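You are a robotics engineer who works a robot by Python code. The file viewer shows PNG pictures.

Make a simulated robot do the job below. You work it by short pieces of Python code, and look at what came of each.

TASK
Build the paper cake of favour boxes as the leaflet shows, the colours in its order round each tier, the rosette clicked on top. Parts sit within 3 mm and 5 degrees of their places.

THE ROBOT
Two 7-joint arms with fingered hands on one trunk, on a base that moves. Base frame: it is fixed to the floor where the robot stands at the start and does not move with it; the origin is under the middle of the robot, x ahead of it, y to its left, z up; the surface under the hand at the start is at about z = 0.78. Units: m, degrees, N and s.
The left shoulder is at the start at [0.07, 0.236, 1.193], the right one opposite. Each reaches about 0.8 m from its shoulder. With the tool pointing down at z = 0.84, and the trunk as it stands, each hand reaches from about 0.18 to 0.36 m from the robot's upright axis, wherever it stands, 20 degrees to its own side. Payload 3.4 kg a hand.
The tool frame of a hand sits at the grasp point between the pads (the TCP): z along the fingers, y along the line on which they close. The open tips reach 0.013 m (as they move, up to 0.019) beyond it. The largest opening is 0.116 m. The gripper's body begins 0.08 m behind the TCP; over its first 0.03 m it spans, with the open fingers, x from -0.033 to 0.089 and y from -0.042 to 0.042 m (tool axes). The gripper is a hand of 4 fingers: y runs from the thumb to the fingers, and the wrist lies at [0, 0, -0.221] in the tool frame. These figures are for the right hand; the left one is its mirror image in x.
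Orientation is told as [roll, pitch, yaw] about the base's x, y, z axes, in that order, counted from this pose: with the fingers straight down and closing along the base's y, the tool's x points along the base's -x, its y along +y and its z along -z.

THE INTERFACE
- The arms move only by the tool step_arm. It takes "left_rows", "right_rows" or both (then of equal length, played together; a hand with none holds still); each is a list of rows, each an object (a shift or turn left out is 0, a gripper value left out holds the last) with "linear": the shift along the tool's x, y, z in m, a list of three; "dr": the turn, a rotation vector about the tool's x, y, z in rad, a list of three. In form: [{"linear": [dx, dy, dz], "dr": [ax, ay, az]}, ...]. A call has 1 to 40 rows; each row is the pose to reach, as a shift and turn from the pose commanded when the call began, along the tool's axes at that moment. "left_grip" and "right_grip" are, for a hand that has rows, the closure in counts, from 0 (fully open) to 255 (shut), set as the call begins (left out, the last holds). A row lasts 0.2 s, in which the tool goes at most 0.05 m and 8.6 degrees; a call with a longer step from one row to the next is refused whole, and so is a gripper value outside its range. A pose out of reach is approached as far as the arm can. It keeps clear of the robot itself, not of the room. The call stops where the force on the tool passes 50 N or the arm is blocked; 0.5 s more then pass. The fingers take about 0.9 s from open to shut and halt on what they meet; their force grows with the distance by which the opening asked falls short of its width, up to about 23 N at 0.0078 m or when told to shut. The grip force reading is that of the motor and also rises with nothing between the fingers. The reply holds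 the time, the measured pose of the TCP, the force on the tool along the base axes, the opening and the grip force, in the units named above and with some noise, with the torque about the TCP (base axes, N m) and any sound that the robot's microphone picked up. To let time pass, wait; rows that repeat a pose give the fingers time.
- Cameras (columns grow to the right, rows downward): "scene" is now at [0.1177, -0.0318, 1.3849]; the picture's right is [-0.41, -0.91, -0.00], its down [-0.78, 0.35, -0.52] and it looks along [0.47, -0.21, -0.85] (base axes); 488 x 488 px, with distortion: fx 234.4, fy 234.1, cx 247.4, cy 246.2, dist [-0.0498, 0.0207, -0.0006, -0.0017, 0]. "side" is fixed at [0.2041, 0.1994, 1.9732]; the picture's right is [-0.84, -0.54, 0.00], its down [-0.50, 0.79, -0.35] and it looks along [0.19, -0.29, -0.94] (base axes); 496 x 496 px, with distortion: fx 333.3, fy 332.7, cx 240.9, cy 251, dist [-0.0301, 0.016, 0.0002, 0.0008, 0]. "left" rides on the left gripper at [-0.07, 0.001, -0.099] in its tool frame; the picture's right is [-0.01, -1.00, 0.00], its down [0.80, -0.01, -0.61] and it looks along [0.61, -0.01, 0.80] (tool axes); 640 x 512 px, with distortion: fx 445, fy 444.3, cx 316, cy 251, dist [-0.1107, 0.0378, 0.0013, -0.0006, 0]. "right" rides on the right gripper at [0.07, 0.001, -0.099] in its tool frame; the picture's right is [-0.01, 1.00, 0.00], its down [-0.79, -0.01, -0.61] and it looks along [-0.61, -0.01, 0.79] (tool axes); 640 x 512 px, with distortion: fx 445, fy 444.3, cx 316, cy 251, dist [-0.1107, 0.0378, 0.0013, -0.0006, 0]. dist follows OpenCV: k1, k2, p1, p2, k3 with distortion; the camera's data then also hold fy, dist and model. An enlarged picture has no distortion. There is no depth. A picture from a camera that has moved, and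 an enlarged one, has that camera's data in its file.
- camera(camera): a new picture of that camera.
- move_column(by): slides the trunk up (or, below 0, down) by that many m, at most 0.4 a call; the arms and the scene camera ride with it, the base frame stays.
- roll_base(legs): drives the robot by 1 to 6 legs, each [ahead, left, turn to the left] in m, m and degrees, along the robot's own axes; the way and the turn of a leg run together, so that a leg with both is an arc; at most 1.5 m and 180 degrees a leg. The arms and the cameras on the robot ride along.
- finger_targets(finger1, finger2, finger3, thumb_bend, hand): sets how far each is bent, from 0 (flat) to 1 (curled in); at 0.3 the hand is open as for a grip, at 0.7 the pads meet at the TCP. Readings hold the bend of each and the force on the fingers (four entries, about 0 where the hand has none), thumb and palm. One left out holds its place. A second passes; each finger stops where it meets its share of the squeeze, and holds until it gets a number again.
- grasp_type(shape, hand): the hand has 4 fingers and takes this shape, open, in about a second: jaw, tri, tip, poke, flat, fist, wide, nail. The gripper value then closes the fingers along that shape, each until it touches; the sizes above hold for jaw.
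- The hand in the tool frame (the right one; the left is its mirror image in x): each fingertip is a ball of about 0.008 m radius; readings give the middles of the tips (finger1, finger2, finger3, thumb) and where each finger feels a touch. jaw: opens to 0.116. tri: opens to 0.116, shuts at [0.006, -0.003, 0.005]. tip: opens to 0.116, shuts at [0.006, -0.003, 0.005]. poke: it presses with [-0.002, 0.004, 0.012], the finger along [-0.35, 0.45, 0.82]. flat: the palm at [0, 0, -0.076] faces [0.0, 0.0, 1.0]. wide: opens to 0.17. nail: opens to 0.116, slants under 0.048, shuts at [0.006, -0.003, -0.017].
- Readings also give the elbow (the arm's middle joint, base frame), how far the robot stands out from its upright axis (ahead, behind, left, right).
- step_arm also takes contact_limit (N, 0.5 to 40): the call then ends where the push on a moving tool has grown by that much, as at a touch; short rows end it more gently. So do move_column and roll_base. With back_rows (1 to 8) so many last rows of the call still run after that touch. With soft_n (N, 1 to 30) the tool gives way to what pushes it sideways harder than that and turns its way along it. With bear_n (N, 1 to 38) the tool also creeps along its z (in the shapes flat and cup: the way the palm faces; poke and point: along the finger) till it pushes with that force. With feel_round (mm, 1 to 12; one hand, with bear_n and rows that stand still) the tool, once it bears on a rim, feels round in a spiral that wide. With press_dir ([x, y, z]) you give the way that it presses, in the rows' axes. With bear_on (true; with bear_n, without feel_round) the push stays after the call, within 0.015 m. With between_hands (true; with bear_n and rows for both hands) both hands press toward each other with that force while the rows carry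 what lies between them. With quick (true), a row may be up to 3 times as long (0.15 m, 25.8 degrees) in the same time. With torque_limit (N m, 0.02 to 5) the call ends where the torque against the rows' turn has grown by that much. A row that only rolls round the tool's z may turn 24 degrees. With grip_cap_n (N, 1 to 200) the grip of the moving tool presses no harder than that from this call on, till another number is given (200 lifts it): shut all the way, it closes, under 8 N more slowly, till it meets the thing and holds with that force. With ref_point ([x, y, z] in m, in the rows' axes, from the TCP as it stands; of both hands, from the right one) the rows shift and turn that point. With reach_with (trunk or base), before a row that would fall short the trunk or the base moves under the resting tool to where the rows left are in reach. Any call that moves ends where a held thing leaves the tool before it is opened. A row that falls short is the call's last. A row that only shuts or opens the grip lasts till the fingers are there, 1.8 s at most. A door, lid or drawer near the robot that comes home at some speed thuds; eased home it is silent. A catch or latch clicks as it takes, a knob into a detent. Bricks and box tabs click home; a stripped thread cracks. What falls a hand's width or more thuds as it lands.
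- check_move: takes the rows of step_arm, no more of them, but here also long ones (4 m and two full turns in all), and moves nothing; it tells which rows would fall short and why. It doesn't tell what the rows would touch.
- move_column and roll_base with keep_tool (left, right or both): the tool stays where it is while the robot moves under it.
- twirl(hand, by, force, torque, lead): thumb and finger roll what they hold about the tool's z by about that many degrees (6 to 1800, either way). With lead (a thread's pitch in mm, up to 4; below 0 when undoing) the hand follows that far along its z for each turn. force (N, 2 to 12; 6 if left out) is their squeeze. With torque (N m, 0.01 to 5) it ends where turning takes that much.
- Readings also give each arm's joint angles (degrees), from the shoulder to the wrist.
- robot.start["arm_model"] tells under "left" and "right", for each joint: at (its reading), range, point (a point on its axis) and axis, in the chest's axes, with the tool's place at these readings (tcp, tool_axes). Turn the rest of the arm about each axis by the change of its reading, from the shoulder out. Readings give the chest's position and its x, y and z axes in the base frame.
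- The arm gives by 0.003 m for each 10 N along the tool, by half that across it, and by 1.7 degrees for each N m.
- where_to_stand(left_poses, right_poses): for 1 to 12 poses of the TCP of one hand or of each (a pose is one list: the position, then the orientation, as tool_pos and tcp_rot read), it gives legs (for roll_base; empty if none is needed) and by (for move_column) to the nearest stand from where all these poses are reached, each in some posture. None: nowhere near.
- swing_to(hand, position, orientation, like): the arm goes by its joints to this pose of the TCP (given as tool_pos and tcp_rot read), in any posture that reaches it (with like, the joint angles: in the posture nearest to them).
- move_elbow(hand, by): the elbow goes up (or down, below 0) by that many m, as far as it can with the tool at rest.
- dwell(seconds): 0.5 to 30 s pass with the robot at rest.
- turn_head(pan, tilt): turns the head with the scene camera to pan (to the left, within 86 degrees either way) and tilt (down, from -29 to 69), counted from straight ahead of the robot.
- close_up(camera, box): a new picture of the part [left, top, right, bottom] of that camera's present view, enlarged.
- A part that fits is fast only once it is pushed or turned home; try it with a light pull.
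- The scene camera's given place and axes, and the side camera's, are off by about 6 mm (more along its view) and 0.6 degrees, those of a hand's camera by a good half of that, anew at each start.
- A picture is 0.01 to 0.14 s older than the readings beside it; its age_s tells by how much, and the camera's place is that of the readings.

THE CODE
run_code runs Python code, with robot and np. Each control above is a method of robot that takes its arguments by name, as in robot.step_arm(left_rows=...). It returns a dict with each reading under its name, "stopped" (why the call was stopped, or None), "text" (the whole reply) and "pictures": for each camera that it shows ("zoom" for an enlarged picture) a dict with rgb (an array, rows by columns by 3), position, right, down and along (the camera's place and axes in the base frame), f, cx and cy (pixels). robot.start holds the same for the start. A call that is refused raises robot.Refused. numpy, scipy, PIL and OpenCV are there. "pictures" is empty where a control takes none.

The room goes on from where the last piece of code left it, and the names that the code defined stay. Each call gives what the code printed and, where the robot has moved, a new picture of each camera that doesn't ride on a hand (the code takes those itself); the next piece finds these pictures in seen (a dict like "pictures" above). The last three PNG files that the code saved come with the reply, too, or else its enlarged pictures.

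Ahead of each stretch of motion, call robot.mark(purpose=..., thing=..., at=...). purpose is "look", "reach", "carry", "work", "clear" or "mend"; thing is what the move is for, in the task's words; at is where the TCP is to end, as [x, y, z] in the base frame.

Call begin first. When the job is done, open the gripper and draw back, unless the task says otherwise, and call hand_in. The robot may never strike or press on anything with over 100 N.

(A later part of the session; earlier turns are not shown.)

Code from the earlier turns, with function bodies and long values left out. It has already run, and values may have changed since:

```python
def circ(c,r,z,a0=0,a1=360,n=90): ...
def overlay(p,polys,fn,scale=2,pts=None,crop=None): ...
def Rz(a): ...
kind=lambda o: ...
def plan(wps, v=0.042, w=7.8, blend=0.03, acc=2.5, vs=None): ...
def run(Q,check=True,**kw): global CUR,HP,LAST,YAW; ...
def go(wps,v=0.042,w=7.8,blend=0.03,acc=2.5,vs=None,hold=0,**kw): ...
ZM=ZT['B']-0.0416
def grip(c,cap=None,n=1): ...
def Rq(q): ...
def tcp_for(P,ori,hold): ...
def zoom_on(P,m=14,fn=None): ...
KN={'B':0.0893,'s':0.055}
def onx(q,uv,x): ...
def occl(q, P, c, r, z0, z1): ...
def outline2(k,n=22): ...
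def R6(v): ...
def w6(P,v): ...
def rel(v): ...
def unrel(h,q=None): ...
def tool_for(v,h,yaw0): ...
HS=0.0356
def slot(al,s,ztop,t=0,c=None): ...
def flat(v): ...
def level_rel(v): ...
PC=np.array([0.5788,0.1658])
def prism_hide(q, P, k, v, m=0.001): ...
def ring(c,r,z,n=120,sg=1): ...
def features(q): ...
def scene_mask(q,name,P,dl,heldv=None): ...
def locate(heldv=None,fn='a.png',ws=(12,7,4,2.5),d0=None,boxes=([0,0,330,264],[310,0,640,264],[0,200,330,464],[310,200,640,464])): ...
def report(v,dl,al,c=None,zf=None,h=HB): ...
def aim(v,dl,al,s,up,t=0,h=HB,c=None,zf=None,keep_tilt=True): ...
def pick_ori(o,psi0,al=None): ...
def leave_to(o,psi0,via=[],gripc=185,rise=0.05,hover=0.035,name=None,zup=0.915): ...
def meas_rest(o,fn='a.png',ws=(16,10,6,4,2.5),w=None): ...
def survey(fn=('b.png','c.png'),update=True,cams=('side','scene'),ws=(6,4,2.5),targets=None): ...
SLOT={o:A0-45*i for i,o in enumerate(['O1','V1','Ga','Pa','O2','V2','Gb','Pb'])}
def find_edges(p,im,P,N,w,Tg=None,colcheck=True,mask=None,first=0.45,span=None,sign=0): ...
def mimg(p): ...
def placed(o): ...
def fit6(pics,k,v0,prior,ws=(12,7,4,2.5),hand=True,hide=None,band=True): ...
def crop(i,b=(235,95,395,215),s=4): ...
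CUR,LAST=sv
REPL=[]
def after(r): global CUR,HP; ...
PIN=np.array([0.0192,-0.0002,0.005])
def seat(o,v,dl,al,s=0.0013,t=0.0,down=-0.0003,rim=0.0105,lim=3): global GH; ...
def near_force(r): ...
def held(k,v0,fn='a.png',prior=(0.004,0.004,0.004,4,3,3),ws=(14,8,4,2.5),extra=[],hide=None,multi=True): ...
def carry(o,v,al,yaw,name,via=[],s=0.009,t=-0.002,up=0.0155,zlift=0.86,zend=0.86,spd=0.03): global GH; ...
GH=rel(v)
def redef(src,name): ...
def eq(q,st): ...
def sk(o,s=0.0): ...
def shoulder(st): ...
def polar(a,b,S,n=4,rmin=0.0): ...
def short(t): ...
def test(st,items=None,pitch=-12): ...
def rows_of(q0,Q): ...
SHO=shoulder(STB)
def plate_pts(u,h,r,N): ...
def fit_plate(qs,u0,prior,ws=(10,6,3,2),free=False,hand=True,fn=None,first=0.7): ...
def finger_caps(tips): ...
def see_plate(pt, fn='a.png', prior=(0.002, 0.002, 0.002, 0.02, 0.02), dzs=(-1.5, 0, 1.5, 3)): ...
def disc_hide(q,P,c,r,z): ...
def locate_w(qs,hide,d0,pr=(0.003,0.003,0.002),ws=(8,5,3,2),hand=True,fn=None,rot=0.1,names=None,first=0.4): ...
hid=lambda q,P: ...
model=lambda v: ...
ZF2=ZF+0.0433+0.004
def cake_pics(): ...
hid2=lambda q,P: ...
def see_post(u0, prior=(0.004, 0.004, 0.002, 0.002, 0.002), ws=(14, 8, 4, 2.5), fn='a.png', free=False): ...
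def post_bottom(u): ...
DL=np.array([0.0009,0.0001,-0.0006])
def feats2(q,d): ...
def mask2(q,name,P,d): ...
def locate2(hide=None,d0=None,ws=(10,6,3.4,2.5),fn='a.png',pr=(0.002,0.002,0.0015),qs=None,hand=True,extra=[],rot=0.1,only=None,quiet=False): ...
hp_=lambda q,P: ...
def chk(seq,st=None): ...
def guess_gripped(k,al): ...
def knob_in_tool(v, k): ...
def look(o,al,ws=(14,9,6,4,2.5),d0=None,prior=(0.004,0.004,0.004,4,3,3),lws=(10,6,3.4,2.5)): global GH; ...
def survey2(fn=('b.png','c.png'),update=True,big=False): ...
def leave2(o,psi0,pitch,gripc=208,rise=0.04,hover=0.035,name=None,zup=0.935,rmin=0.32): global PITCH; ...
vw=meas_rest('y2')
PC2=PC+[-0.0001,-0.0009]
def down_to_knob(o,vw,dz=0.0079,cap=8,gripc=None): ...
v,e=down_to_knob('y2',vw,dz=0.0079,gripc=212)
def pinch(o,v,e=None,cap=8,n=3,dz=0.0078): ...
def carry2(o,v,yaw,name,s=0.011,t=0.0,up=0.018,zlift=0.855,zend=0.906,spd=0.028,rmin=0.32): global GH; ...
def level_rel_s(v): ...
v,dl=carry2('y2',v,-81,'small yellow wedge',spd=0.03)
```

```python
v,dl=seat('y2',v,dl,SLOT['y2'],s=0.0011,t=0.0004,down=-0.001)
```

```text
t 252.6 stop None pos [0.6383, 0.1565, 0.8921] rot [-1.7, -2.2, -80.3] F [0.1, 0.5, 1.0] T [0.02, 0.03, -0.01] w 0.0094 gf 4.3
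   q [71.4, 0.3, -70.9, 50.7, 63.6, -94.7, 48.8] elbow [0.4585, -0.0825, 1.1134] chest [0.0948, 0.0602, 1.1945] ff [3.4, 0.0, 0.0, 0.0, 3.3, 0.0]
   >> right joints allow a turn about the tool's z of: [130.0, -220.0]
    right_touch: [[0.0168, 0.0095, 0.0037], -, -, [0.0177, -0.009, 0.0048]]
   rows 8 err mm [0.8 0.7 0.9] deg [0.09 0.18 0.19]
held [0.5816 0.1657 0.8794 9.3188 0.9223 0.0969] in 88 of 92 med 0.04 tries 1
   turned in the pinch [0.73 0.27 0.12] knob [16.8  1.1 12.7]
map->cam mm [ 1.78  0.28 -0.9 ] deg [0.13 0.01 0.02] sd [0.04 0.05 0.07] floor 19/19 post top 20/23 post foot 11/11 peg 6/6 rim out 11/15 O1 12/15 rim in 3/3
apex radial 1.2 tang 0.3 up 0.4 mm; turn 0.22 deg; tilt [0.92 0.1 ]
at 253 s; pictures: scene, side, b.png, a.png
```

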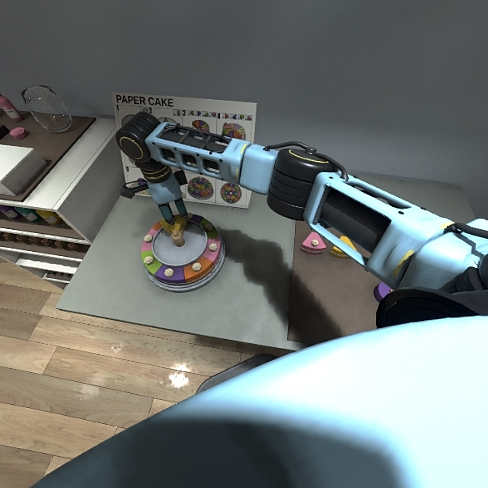

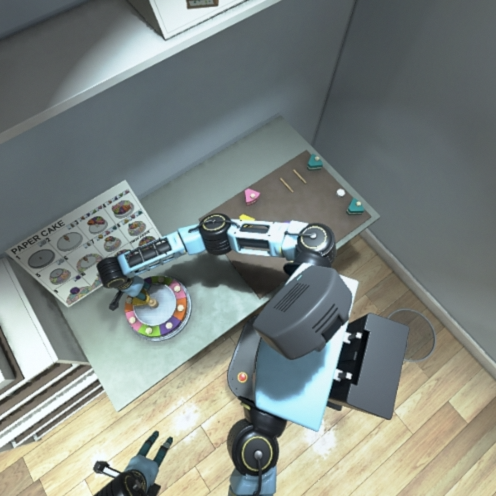

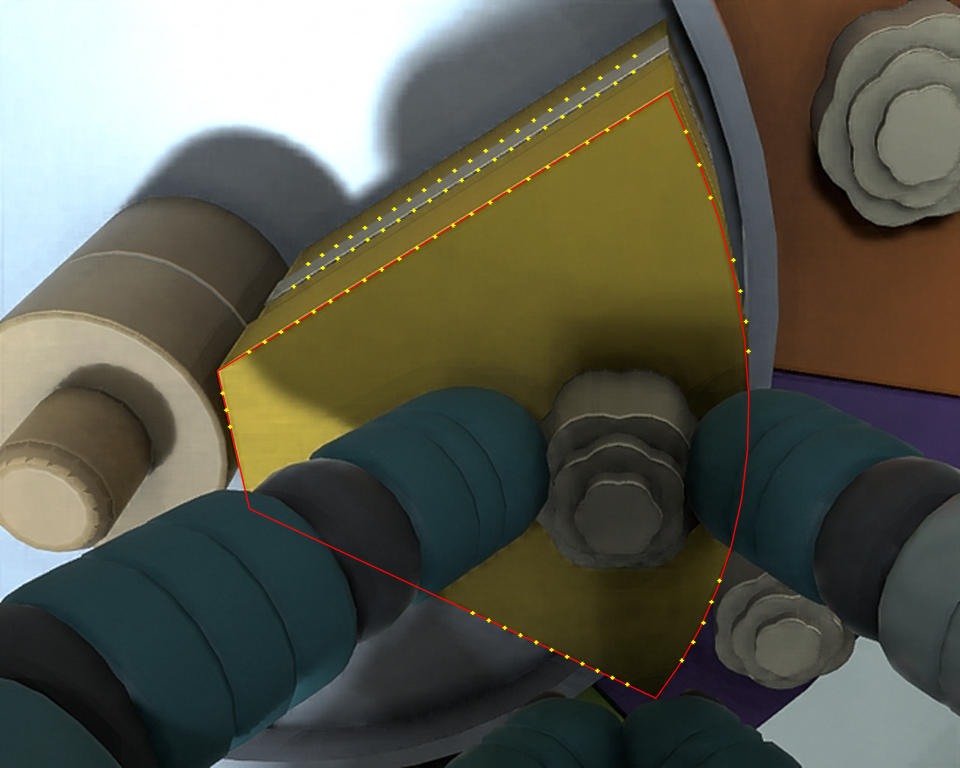

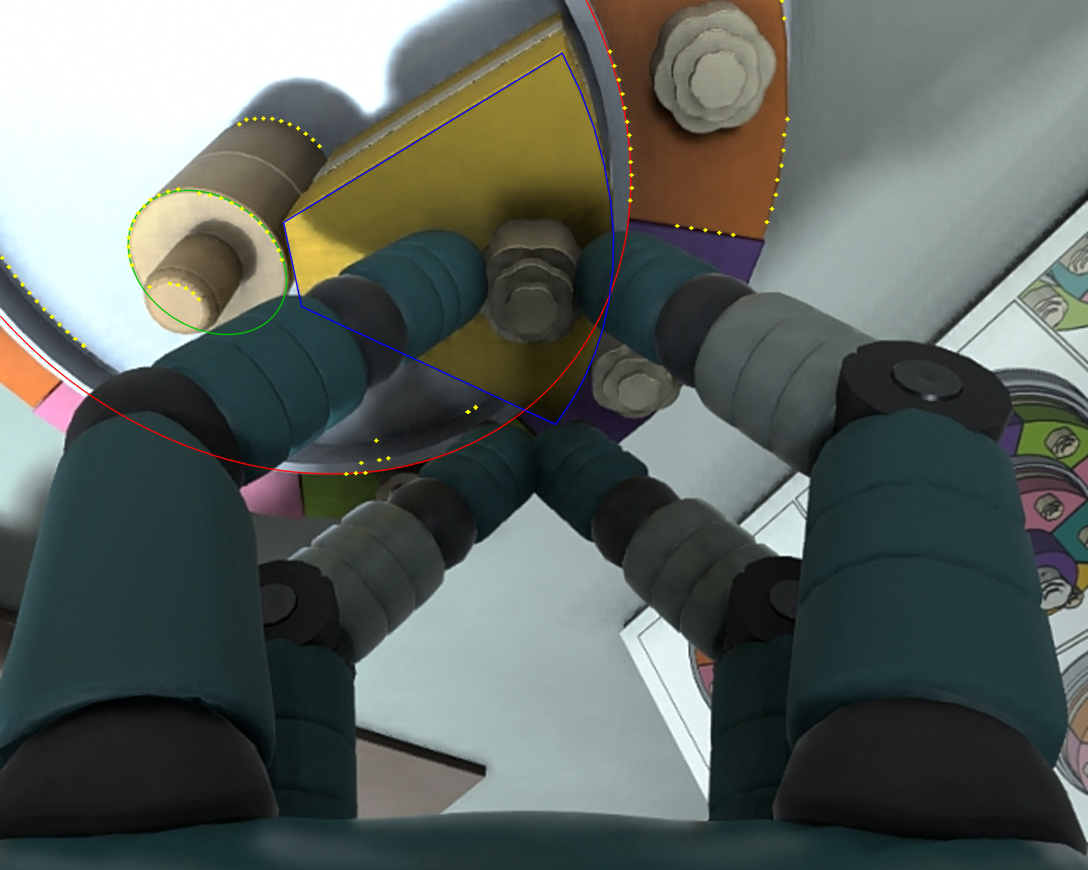

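```python
placed('y2')
r=leave2('p2',-111,-20,gripc=212,name='small pink wedge',zup=0.94)
vw=meas_rest('p2'); _=survey2()
```

```text
t 258.6 stop None pos [0.517, -0.3966, 0.8719] rot [0.2, -20.2, -110.9] F [-0.2, 0.0, -0.5] T [0.05, -0.01, -0.02] w 0.0288 gf 0.1
   q [43.9, 93.6, -66.6, 107.1, 72.0, -82.9, 51.2] elbow [0.2779, -0.4221, 1.1985] chest [0.0944, 0.0578, 1.1968] ff [0.0, 0.0, 0.0, 0.0, 0.1, 0.0]
   >> right joints allow a turn about the tool's z of: [120.0, -220.0]
   rows 21 err mm [ 0.1 -0.5  2.7] deg [ 0.22  0.05 -0.09]
held [  0.5766  -0.4006   0.8254 158.9041  -0.114    0.0143] in 65 of 65 med 0.14 tries 1
   from map mm [ 2.  -0.2  1.4] deg -0.05
side cake shift [-0.2   0.28] small plate - PC [-0.03 -0.82]
   y2 radial 0.9 tang 0.2 (knob 0.4) turn 0.19 in 104 of 104
scene cake shift [0.33 0.17] small plate - PC [-0.12 -0.99]
   y2 radial 0.8 tang 0.3 (knob 0.3) turn 0.08 in 130 of 130
at 259 s; pictures: scene, side, a.png, b.png, c.png
```

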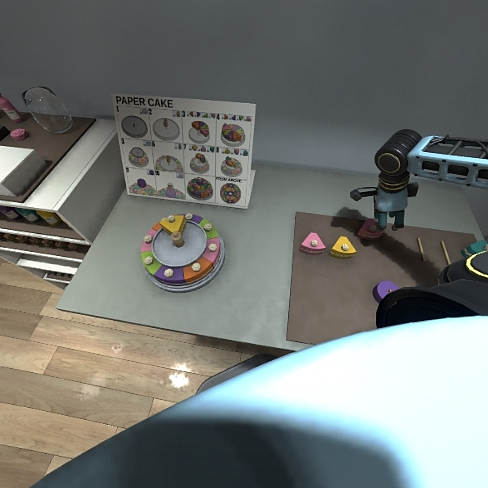

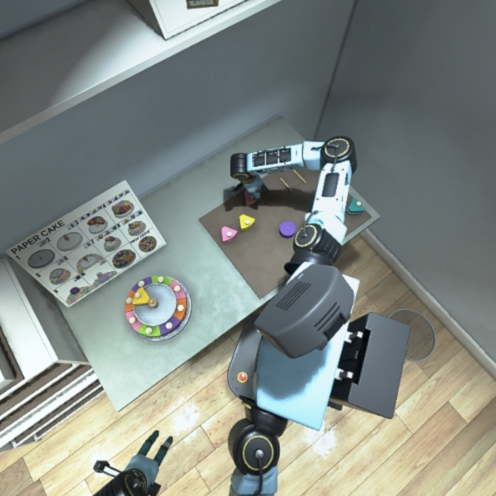

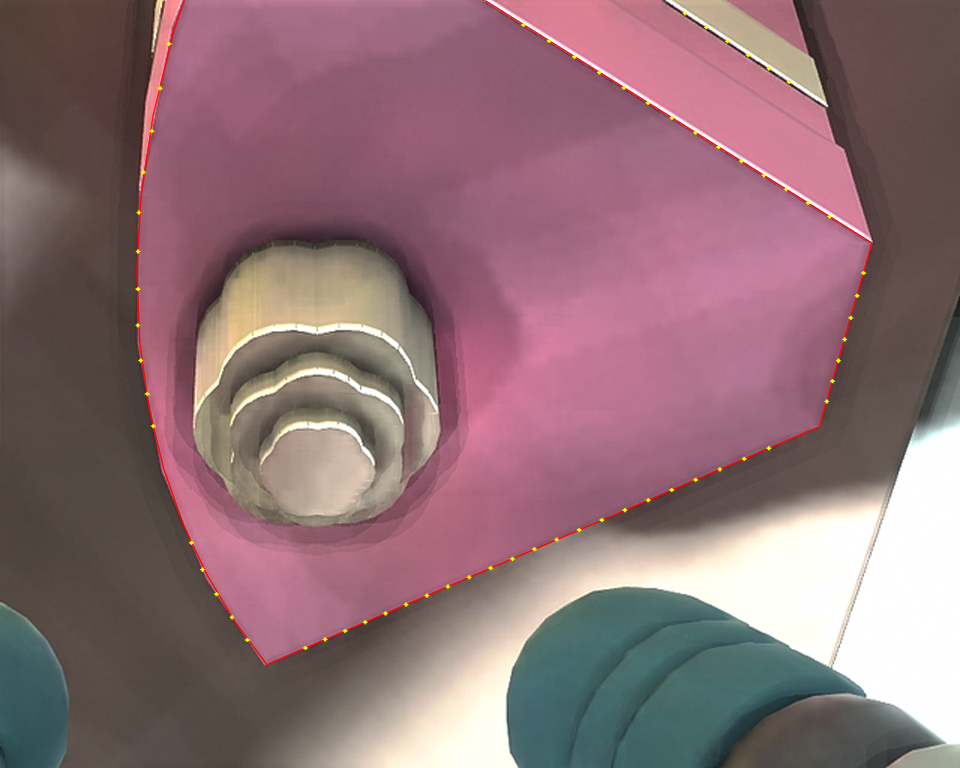

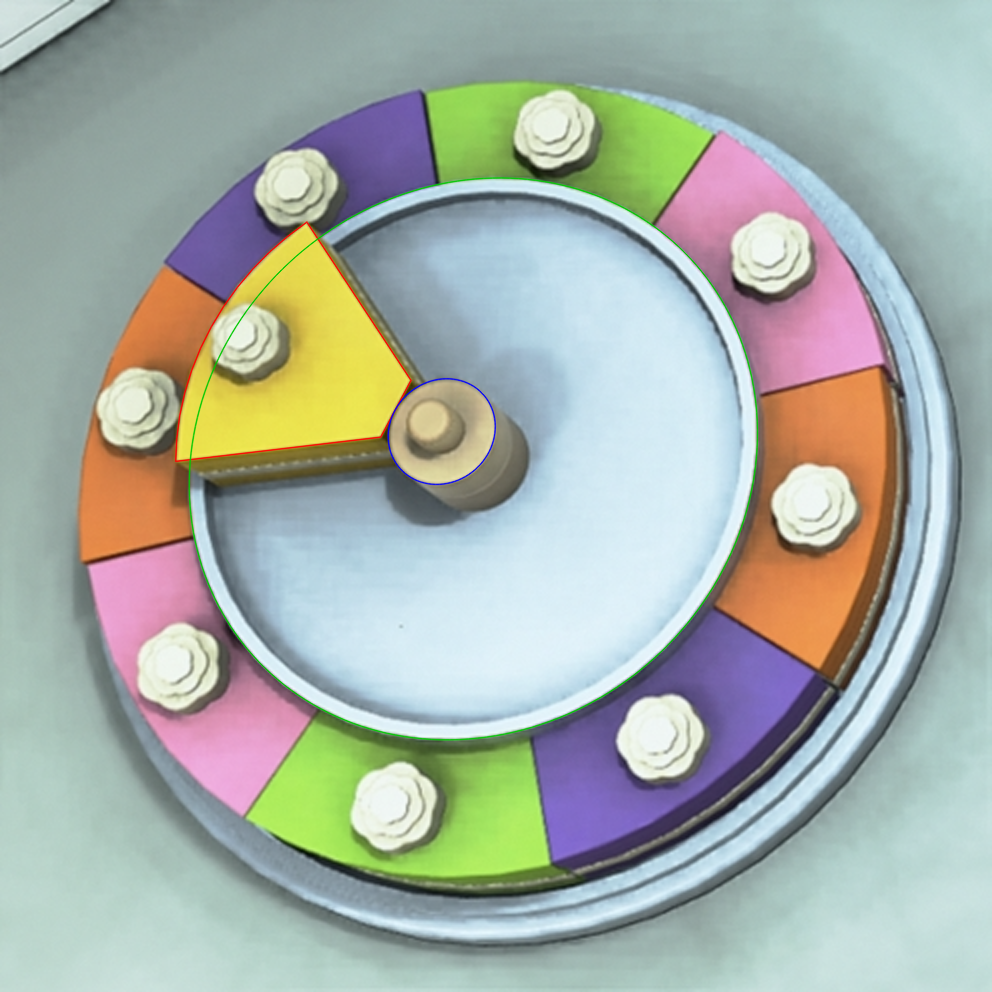

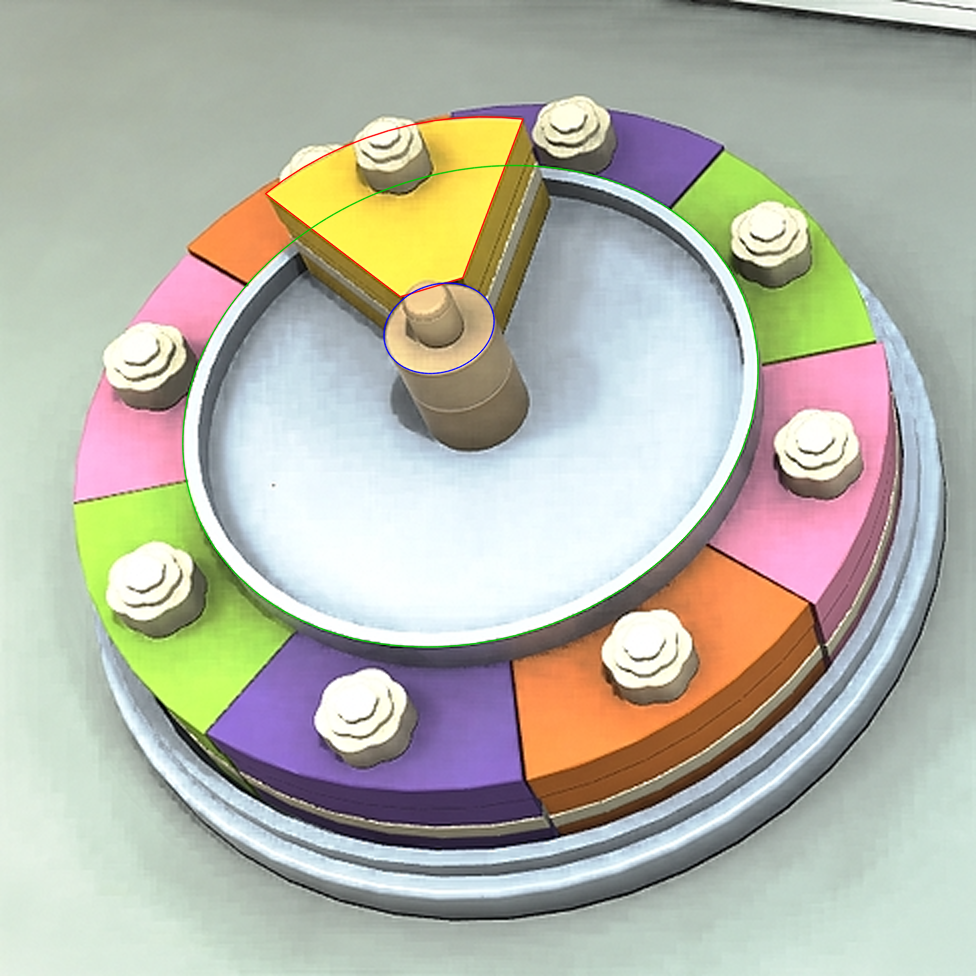

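```python
PIN=np.array([0.0192,-0.0002,0.0043])
v,e=down_to_knob('p2',vw,dz=0.0086); print(LAST['right_fingertips'])
```

```text
t 259.9 stop None pos [0.5186, -0.3961, 0.8447] rot [0.1, -20.2, -111.4] F [-0.2, -0.7, 2.3] T [0.04, -0.06, -0.01] w 0.0288 gf 0.0
   q [42.0, 90.5, -68.1, 104.0, 70.0, -80.1, 52.4] elbow [0.2913, -0.4223, 1.1851] chest [0.0944, 0.0579, 1.1969] ff [2.1, 0.1, 0.0, 0.0, 0.0, 0.1]
   >> right joints allow a turn about the tool's z of: [120.0, -220.0]
    right_touch: [[0.0237, 0.025, 0.0139], -, -, -]
   rows 5 err mm [-0.1  1.  -0.1] deg [-0.34  0.13 -0.22]
held [  0.5761  -0.4002   0.8245 158.8756  -0.1991   0.014 ] in 90 of 90 med 0.09 tries 1
   tips from knob foot mm (across, along, up) [-0.7  0.3  9.4]
[[0.0192, 0.0219, 0.0038], [-0.0187, 0.0225, 0.0055], [-0.0185, -0.022, 0.0042], [0.0193, -0.0225, 0.0042]]
at 260 s; pictures: scene, side, a.png
```

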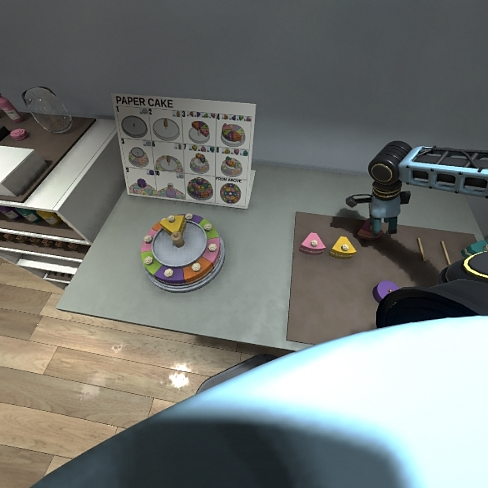

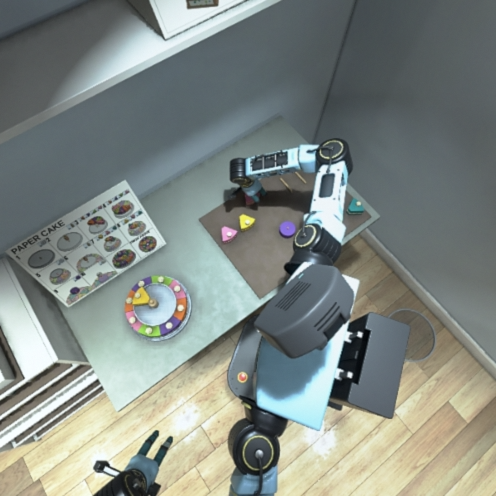

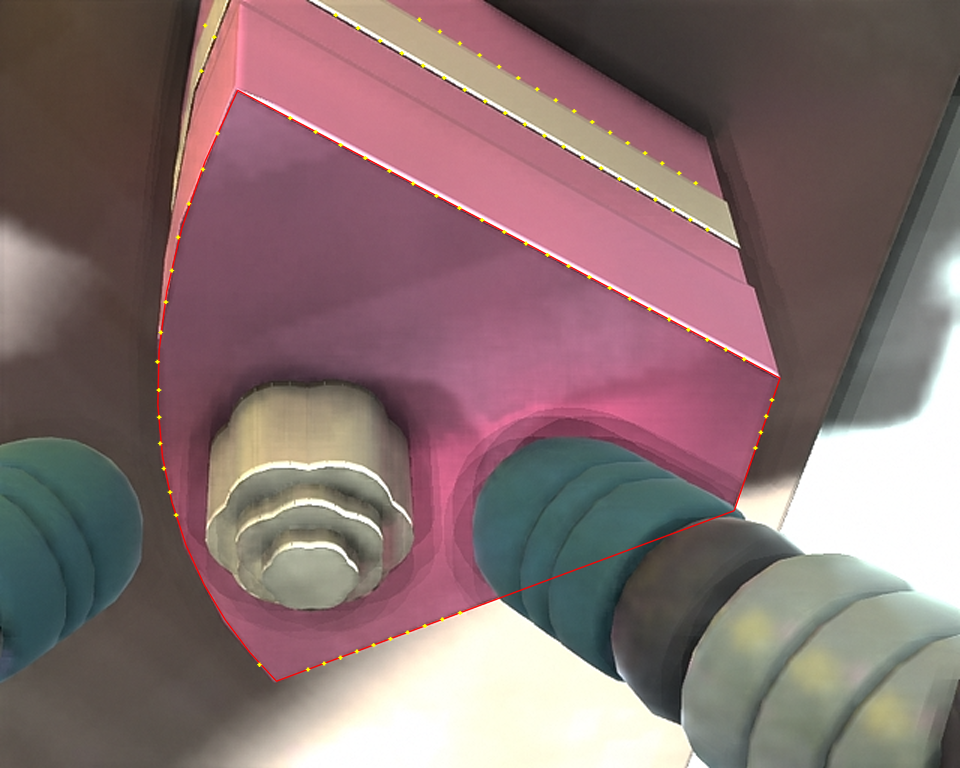

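```python
def pinch(o,v,e=None,cap=8,dz=0.0086,lift=0.0):
    k=kind(o); R=Rq(CUR); w=np.zeros(3) if e is None else Rz(CUR[3])@np.array([-e[0],-e[1],min(0,dz-e[2])])
    W=[np.r_[w[:2]*0.5,lift],np.r_[w[:2],lift*0.6],w,w] if lift else [w]*3
    r=robot.step_arm(right_rows=[{'linear':(R.T@x).tolist(),'dr':[0,0,0]} for x in W],right_grip=255,grip_cap_n=cap); after(r)
    if near_force(r)<0.62*cap: r=grip(255,cap,2)
    v=held(k,guess_gripped(k,v[3]),'a.png',ws=(10,6,4,2.5),prior=(0.003,0.003,0.002,2,0.15,0.15)); print('knob in tool',np.round(knob_in_tool(v,k)*1000,1),near_force(r)); return v,r
v,r=pinch('p2',v,e,cap=7,dz=0.0091,lift=0.0012)
```

```text
t 261.2 stop None pos [0.5183, -0.3962, 0.8447] rot [0.2, -20.1, -111.4] F [1.3, -1.2, 2.5] T [0.02, -0.1, -0.01] w 0.01 gf 7.1
   q [41.9, 90.6, -68.1, 104.1, 70.1, -79.8, 52.4] elbow [0.2913, -0.4223, 1.1851] chest [0.0941, 0.0583, 1.1968] ff [3.7, 0.0, 0.0, 0.0, 0.5, 0.0]
   >> right joints allow a turn about the tool's z of: [120.0, -220.0]
    right_touch: [[0.0234, 0.0158, 0.0119], -, -, [0.0182, -0.0094, 0.0053]]
t 261.9 stop None pos [0.5181, -0.3965, 0.8444] rot [0.2, -20.1, -111.4] F [-0.4, -1.0, 1.5] T [0.02, -0.11, 0.0] w 0.0115 gf 6.7
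   q [41.8, 90.6, -68.1, 104.1, 70.0, -79.8, 52.5] elbow [0.2913, -0.4223, 1.1851] chest [0.0943, 0.0581, 1.1968] ff [8.0, 0.0, 0.0, 0.1, 5.8, 0.0]
   >> right joints allow a turn about the tool's z of: [120.0, -220.0]
    right_touch: [[0.0201, 0.0109, 0.0064], -, -, [0.0197, -0.0089, 0.0036]]
   tips [[0.0191, 0.014, 0.0041], [-0.0187, 0.0057, 0.0036], [-0.0187, -0.0058, 0.0043], [0.0194, -0.0149, 0.0042]]
held [  0.5747  -0.4009   0.8244 158.9988  -0.2232  -0.0362] in 85 of 85 med 0.1 tries 1
knob in tool [19.2 -1.1 13.6] 5.8
at 262 s; pictures: scene, side, a.png
```

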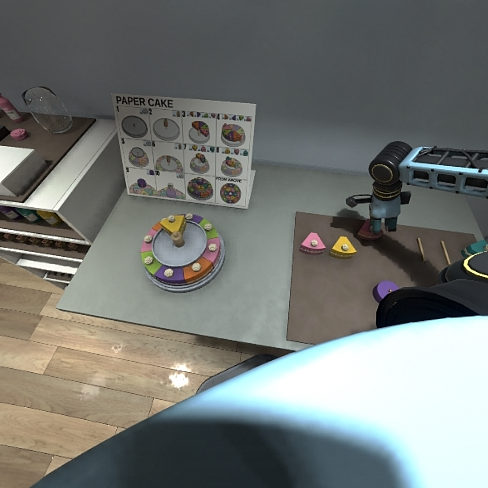

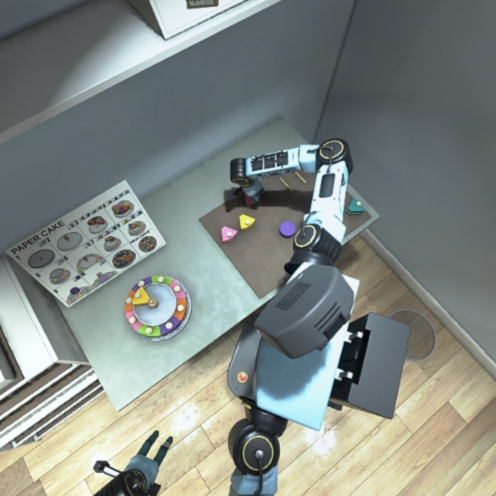

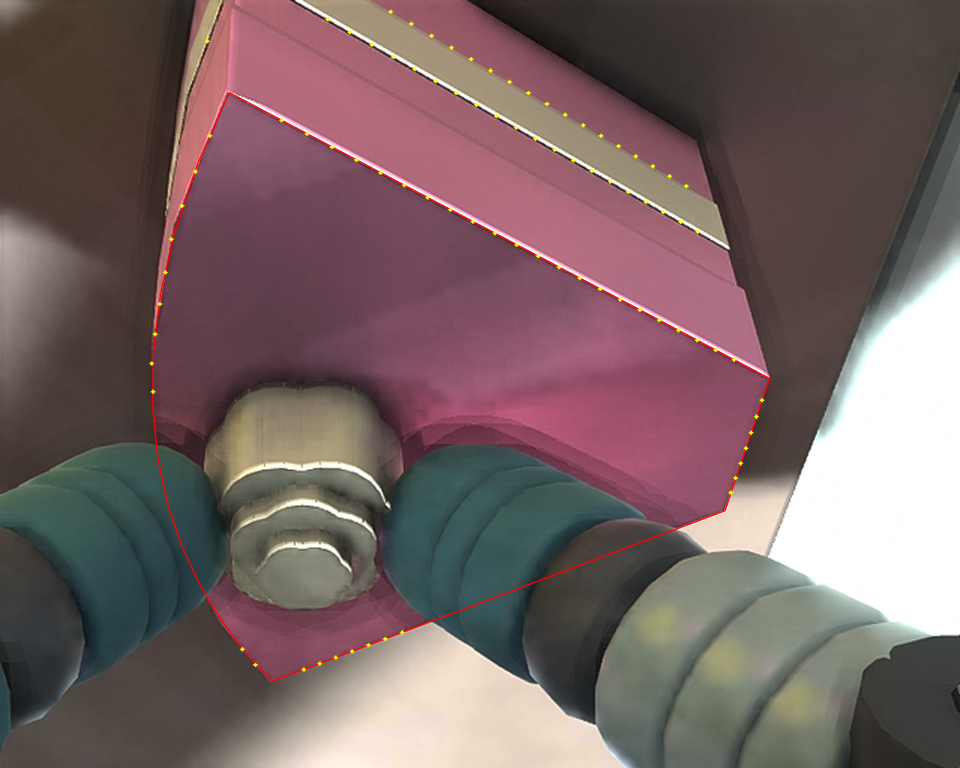

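```python
GH=level_rel_s(v); fin=slot(SLOT['p2'],0.001,ZF2+HS,0,PC2); robot.mark(purpose='carry',thing='small pink wedge',at=tool_for(fin,GH,39)[:3].tolist())
l=CUR.copy(); l[2]+=0.012; r=go([l],v=0.007,acc=1.2)
v=held('s',unrel(GH),'a.png',ws=(10,6,4,2.5)); print('knob',np.round(knob_in_tool(v,'s')*1000,1))
```

```text
t 263.0 stop None pos [0.517, -0.3952, 0.8557] rot [0.1, -20.2, -111.3] F [0.1, -0.4, -1.2] T [-0.02, 0.01, -0.05] w 0.009 gf 3.2
   q [42.4, 91.7, -67.2, 105.2, 70.9, -81.3, 52.1] elbow [0.2855, -0.4209, 1.1912] chest [0.0945, 0.0578, 1.1968] ff [3.1, 0.0, 0.0, 0.0, 2.9, 0.0]
   >> right joints allow a turn about the tool's z of: [120.0, -220.0]
    right_touch: [[0.0193, 0.0092, 0.0049], -, -, [0.019, -0.0083, 0.005]]
   rows 3 err mm [-0.9  0.6 -0.9] deg [ 0.16 -0.14  0.01]
held [  0.5742  -0.4003   0.8349 159.416   -0.1896   0.0313] in 85 of 85 med 0.1 tries 1
knob [19.  -0.7 14.2]
at 263 s; pictures: scene, side, a.png
```

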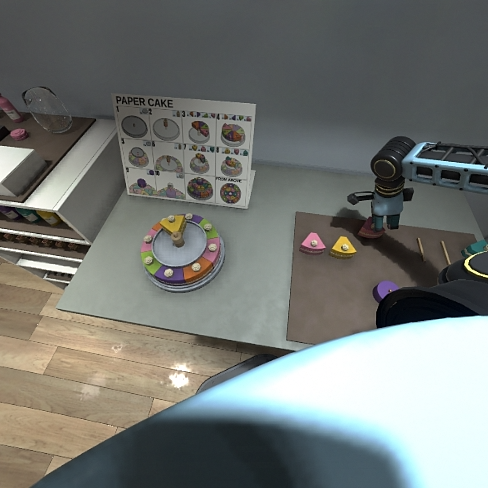

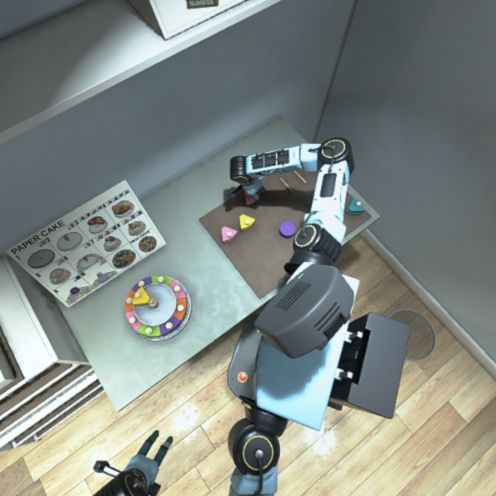

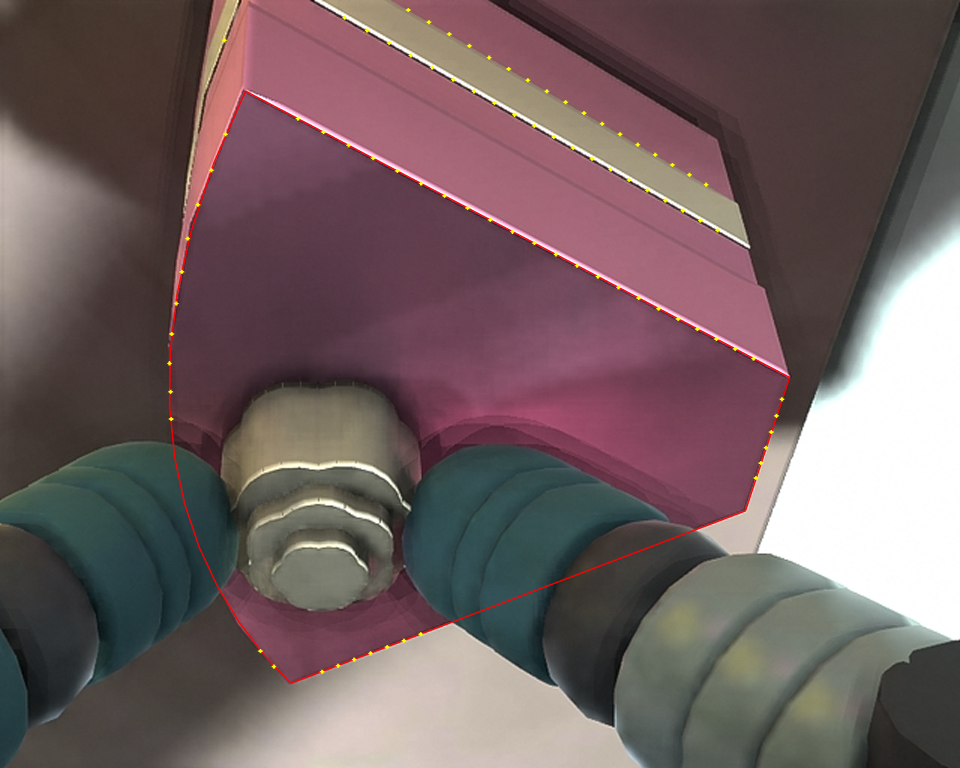

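```python
kn=w6(np.array([[KN['s'],0,0]]),v)[0]
q=zoom_on(np.vstack([circ(kn,0.012,kn[2]),circ(kn,0.012,kn[2]+0.017)]),m=8)
overlay(q,[circ(kn,0.0095,kn[2]),circ(kn,0.0095,kn[2]+0.009),circ(kn,0.0095,kn[2]+0.011),circ(kn,0.0095,kn[2]+0.013)],'a.png',scale=1.6)
R=Rq(CUR)
for t in LAST['right_touch'] if not isinstance(LAST['right_touch'],str) else []: print(t)
for t in ([0.0193,0.0092,0.0049],[0.019,-0.0083,0.005],[0.0191,0.014,0.0041]): print((CUR[:3]+R@t-kn)[2]*1000)
print(LAST['right_fingertips'])
for t in REPL:
    if 'left the' in t or 'leaves' in t or 'lost' in t: print(t[-600:])
```

```text
[0.0193, 0.0092, 0.0049]
None
None
[0.019, -0.0083, 0.005]
9.231193871505617
9.237985308221841
10.051858749537846
[[0.0194, 0.0164, 0.0046], [-0.0188, 0.0071, 0.0037], [-0.0189, -0.0067, 0.0039], [0.0197, -0.0149, 0.0048]]
at 263 s; pictures: a.png
```

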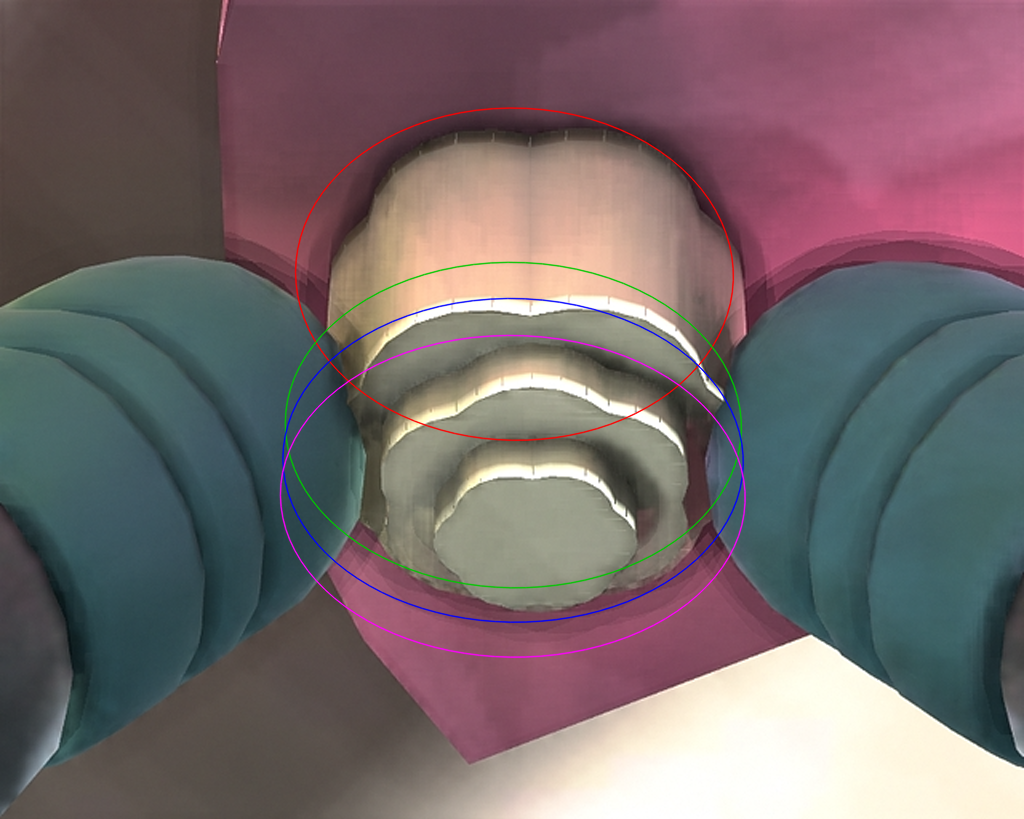

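```python
GH=level_rel_s(v); z=v[2]+0.005
def kpose(k,al,z): return np.r_[np.array(k)-KN['s']*np.array([np.cos(np.radians(al)),np.sin(np.radians(al))]),z,al,0,0]
A=tool_for(kpose([0.617,-0.325],195,z+0.001),GH,-75); Bq=tool_for(kpose([0.635,-0.045],305,z),GH,35)
r=go([A,Bq],v=0.026,w=7,blend=0.06,acc=3)
v=held('s',unrel(GH),'a.png',ws=(14,9,6,4,2.5)); print('knob',np.round(knob_in_tool(v,'s')*1000,1),r['right_fingertips'])
```

```text
t 268.7 stop None pos [0.6501, -0.0351, 0.8608] rot [0.0, -20.0, 34.2] F [0.5, -0.1, -0.5] T [0.02, 0.0, 0.02] w 0.009 gf 3.5
   q [59.6, 53.5, -75.0, 102.8, 61.4, -66.4, -62.1] elbow [0.4099, -0.3226, 1.1081] chest [0.095, 0.0586, 1.196] ff [2.8, 0.1, 0.1, 0.1, 2.7, 0.1]
   >> right joints allow a turn about the tool's z of: [290.0, -110.0]
    right_touch: [[0.0198, 0.0086, 0.0046], -, -, [0.0181, -0.0087, 0.0054]]
   rows 24 err mm [ 2.6 -0.6  0.8] deg [-0.08 -0.02  0.14]
held [  0.606   -0.0005   0.8407 -54.9075  -0.1851   0.136 ] in 84 of 84 med 0.33 tries 1
knob [18.9 -0.7 14.4] [[0.0194, 0.0164, 0.0046], [-0.0188, 0.0071, 0.0037], [-0.0183, -0.0068, 0.0043], [0.0197, -0.0149, 0.0048]]
at 269 s; pictures: scene, side, a.png
```

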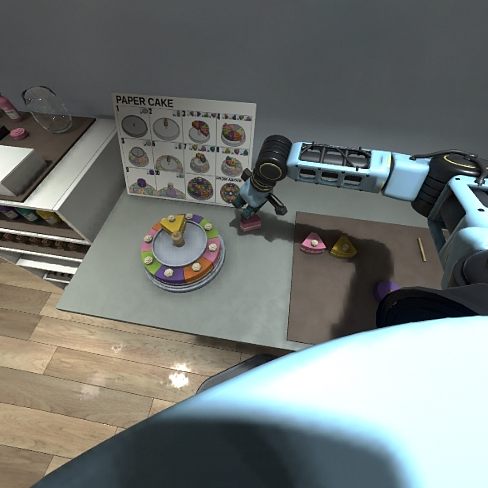

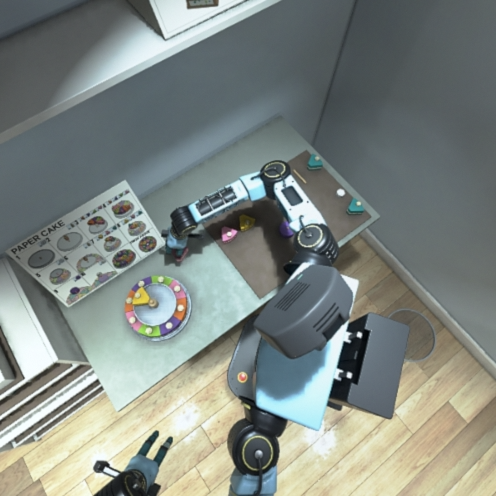

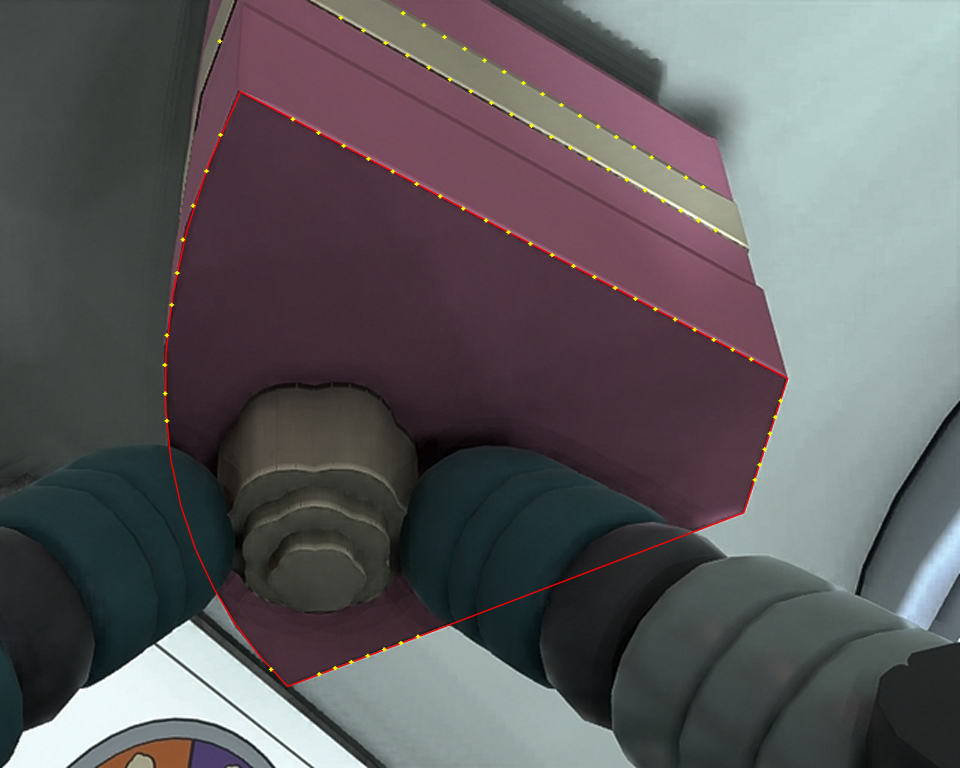

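```python
GH=rel(v); al=SLOT['p2']
def hoverpose(o,s,up,t,yaw): tg=slot(SLOT[o],s,ZF2+HS+up,t,PC2); tg[:3]+=DL; return tool_for(tg,GH,yaw)
hov=hoverpose('p2',0.011,0.016,-0.002,39); u=hoverpose('p2',0.03,0.027,-0.004,39); l=CUR.copy(); l[2]=u[2]; l[1]+=0.03
r=go([l,u,hov],vs=[0.022,0.026,0.014],w=6,blend=0.025,acc=2.5)
v,dl=look('p2',al)
```

```text
t 271.5 stop None pos [0.63, 0.1246, 0.9154] rot [0.0, -20.0, 38.3] F [-0.1, -0.6, -1.0] T [-0.01, 0.01, 0.0] w 0.009 gf 3.4
   q [69.3, 27.9, -76.7, 94.2, 59.7, -78.2, -52.1] elbow [0.4649, -0.2123, 1.1096] chest [0.095, 0.0591, 1.1942] ff [2.7, 0.1, 0.0, 0.1, 2.7, 0.1]
   >> right joints allow a turn about the tool's z of: [260.0, -120.0]
    right_touch: [[0.019, 0.0093, 0.0045], -, -, [0.0174, -0.0093, 0.0049]]
   rows 12 err mm [ 0.5  0.3 -0.8] deg [0.01 0.1  0.06]
held [  0.5851   0.1552   0.8948 -50.4538  -0.252    0.1207] in 84 of 84 med 0.1 tries 1
   turned in the pinch [-0.19  0.03  0.4 ] knob [18.8 -0.7 14.3]
map->cam mm [ 2.33 -0.94 -1.24] deg [-0.01 -0.19  0.23] sd [0.03 0.06 0.07] V1 13/13 G2 13/13 rim out 22/22 rim in 24/24 floor 22/22 post top 30/38 post foot 19/19 peg 7/9 G1 2/5 P1 5/10 y2 10/10
apex radial 9.4 tang -2.3 up 16.1 mm; turn 0.45 deg; tilt [-0.25  0.12]
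at 271 s; pictures: scene, side, b.png, a.png
```

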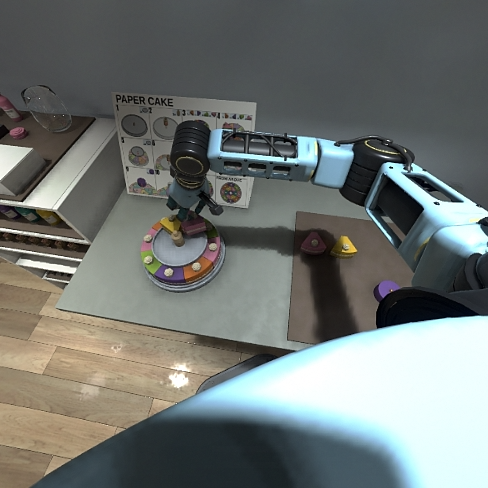

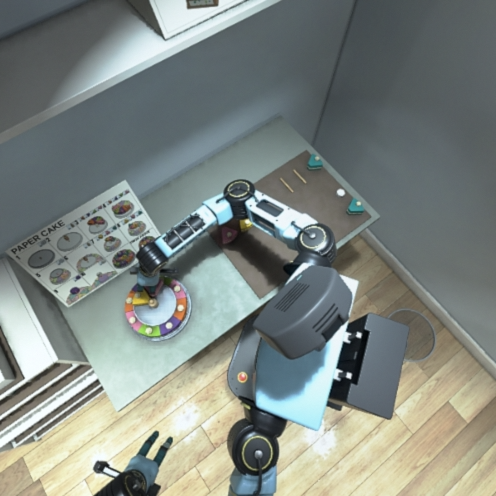

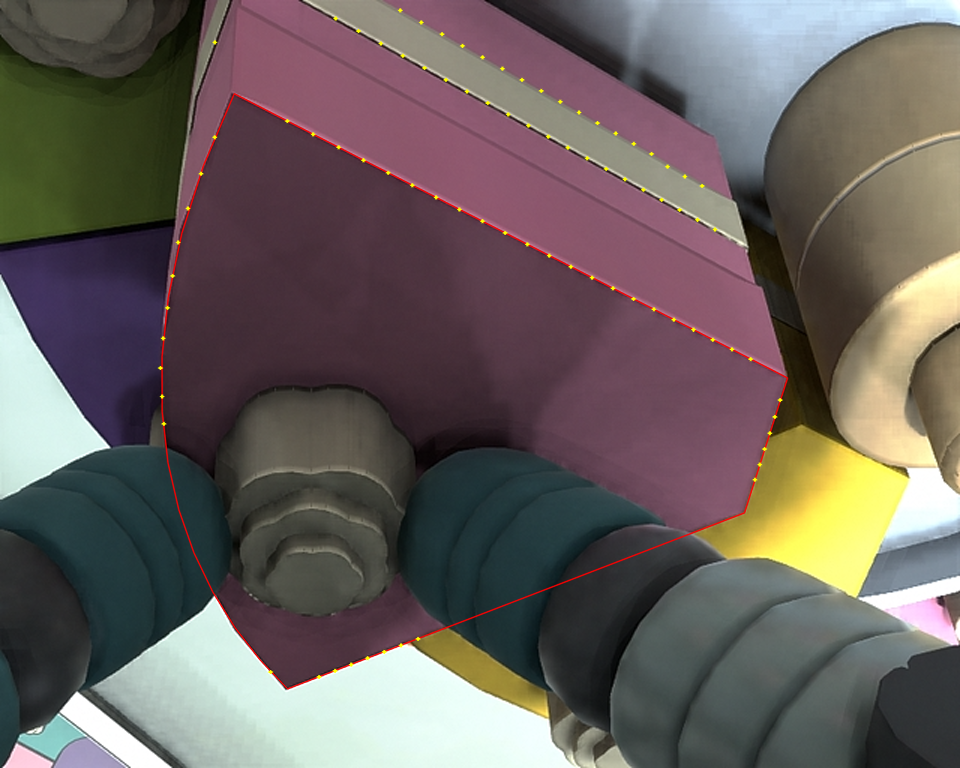

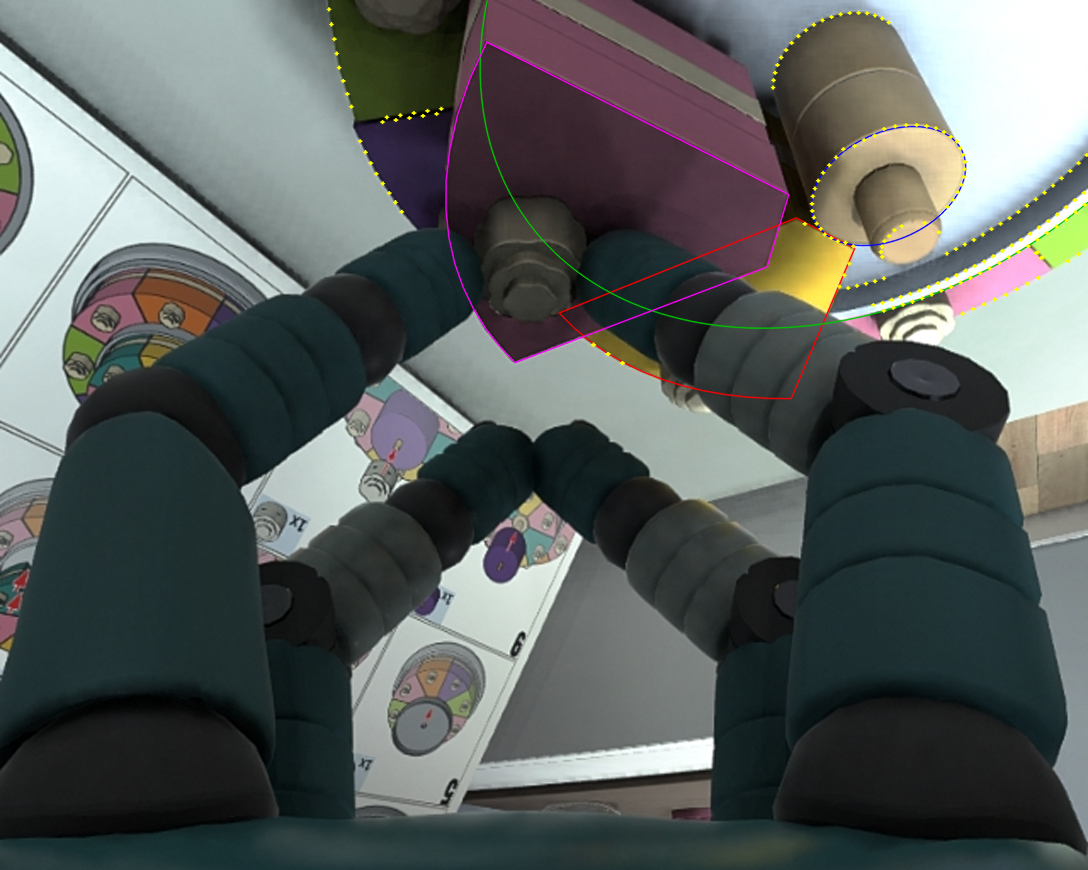

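```python
DL=np.array([0.0015,-0.0003,-0.001])
def seat2(o,v,dl,ds=0.0,dt=0.0,**kw):
    a=np.radians(SLOT[o]); return seat(o,v,dl,SLOT[o],s=0.001+0.0004*np.sin(a)+ds,t=0.0004*np.cos(a)+dt,**{'down':-0.001,**kw})
v,dl=seat2('p2',v,dl)
```

```text
t 273.7 stop None pos [0.6275, 0.132, 0.8996] rot [-0.2, -20.3, 37.9] F [0.5, 0.1, 3.2] T [0.04, 0.04, -0.02] w 0.0096 gf 5.5
   q [67.9, 26.4, -77.9, 93.2, 57.4, -77.0, -50.5] elbow [0.4643, -0.2072, 1.1028] chest [0.0948, 0.059, 1.1943] ff [5.6, 0.0, 0.0, 0.0, 4.1, 0.0]
   >> right joints allow a turn about the tool's z of: [260.0, -130.0]
    right_touch: [[0.0206, 0.0118, 0.0089], -, -, [0.0181, -0.009, 0.0049]]
   rows 8 err mm [-2.3 -0.5  1.7] deg [-0.03 -0.02  0.14]
held [  0.5796   0.163    0.8803 -51.1872   0.0617   0.598 ] in 84 of 84 med 0.1 tries 1
   turned in the pinch [ 0.21  0.62 -0.25] knob [18.9 -0.9 14. ]
map->cam mm [ 0.59 -0.94 -1.31] deg [-0.26 -0.33  0.22] sd [0.05 0.06 0.06] rim out 31/31 V1 13/13 G2 12/12 y2 8/23 floor 17/17 post top 19/22 post foot 5/8 peg 5/8
apex radial 0.9 tang -0.3 up 1.7 mm; turn -0.29 deg; tilt [0.06 0.6 ]
at 274 s; pictures: scene, side, b.png, a.png
```

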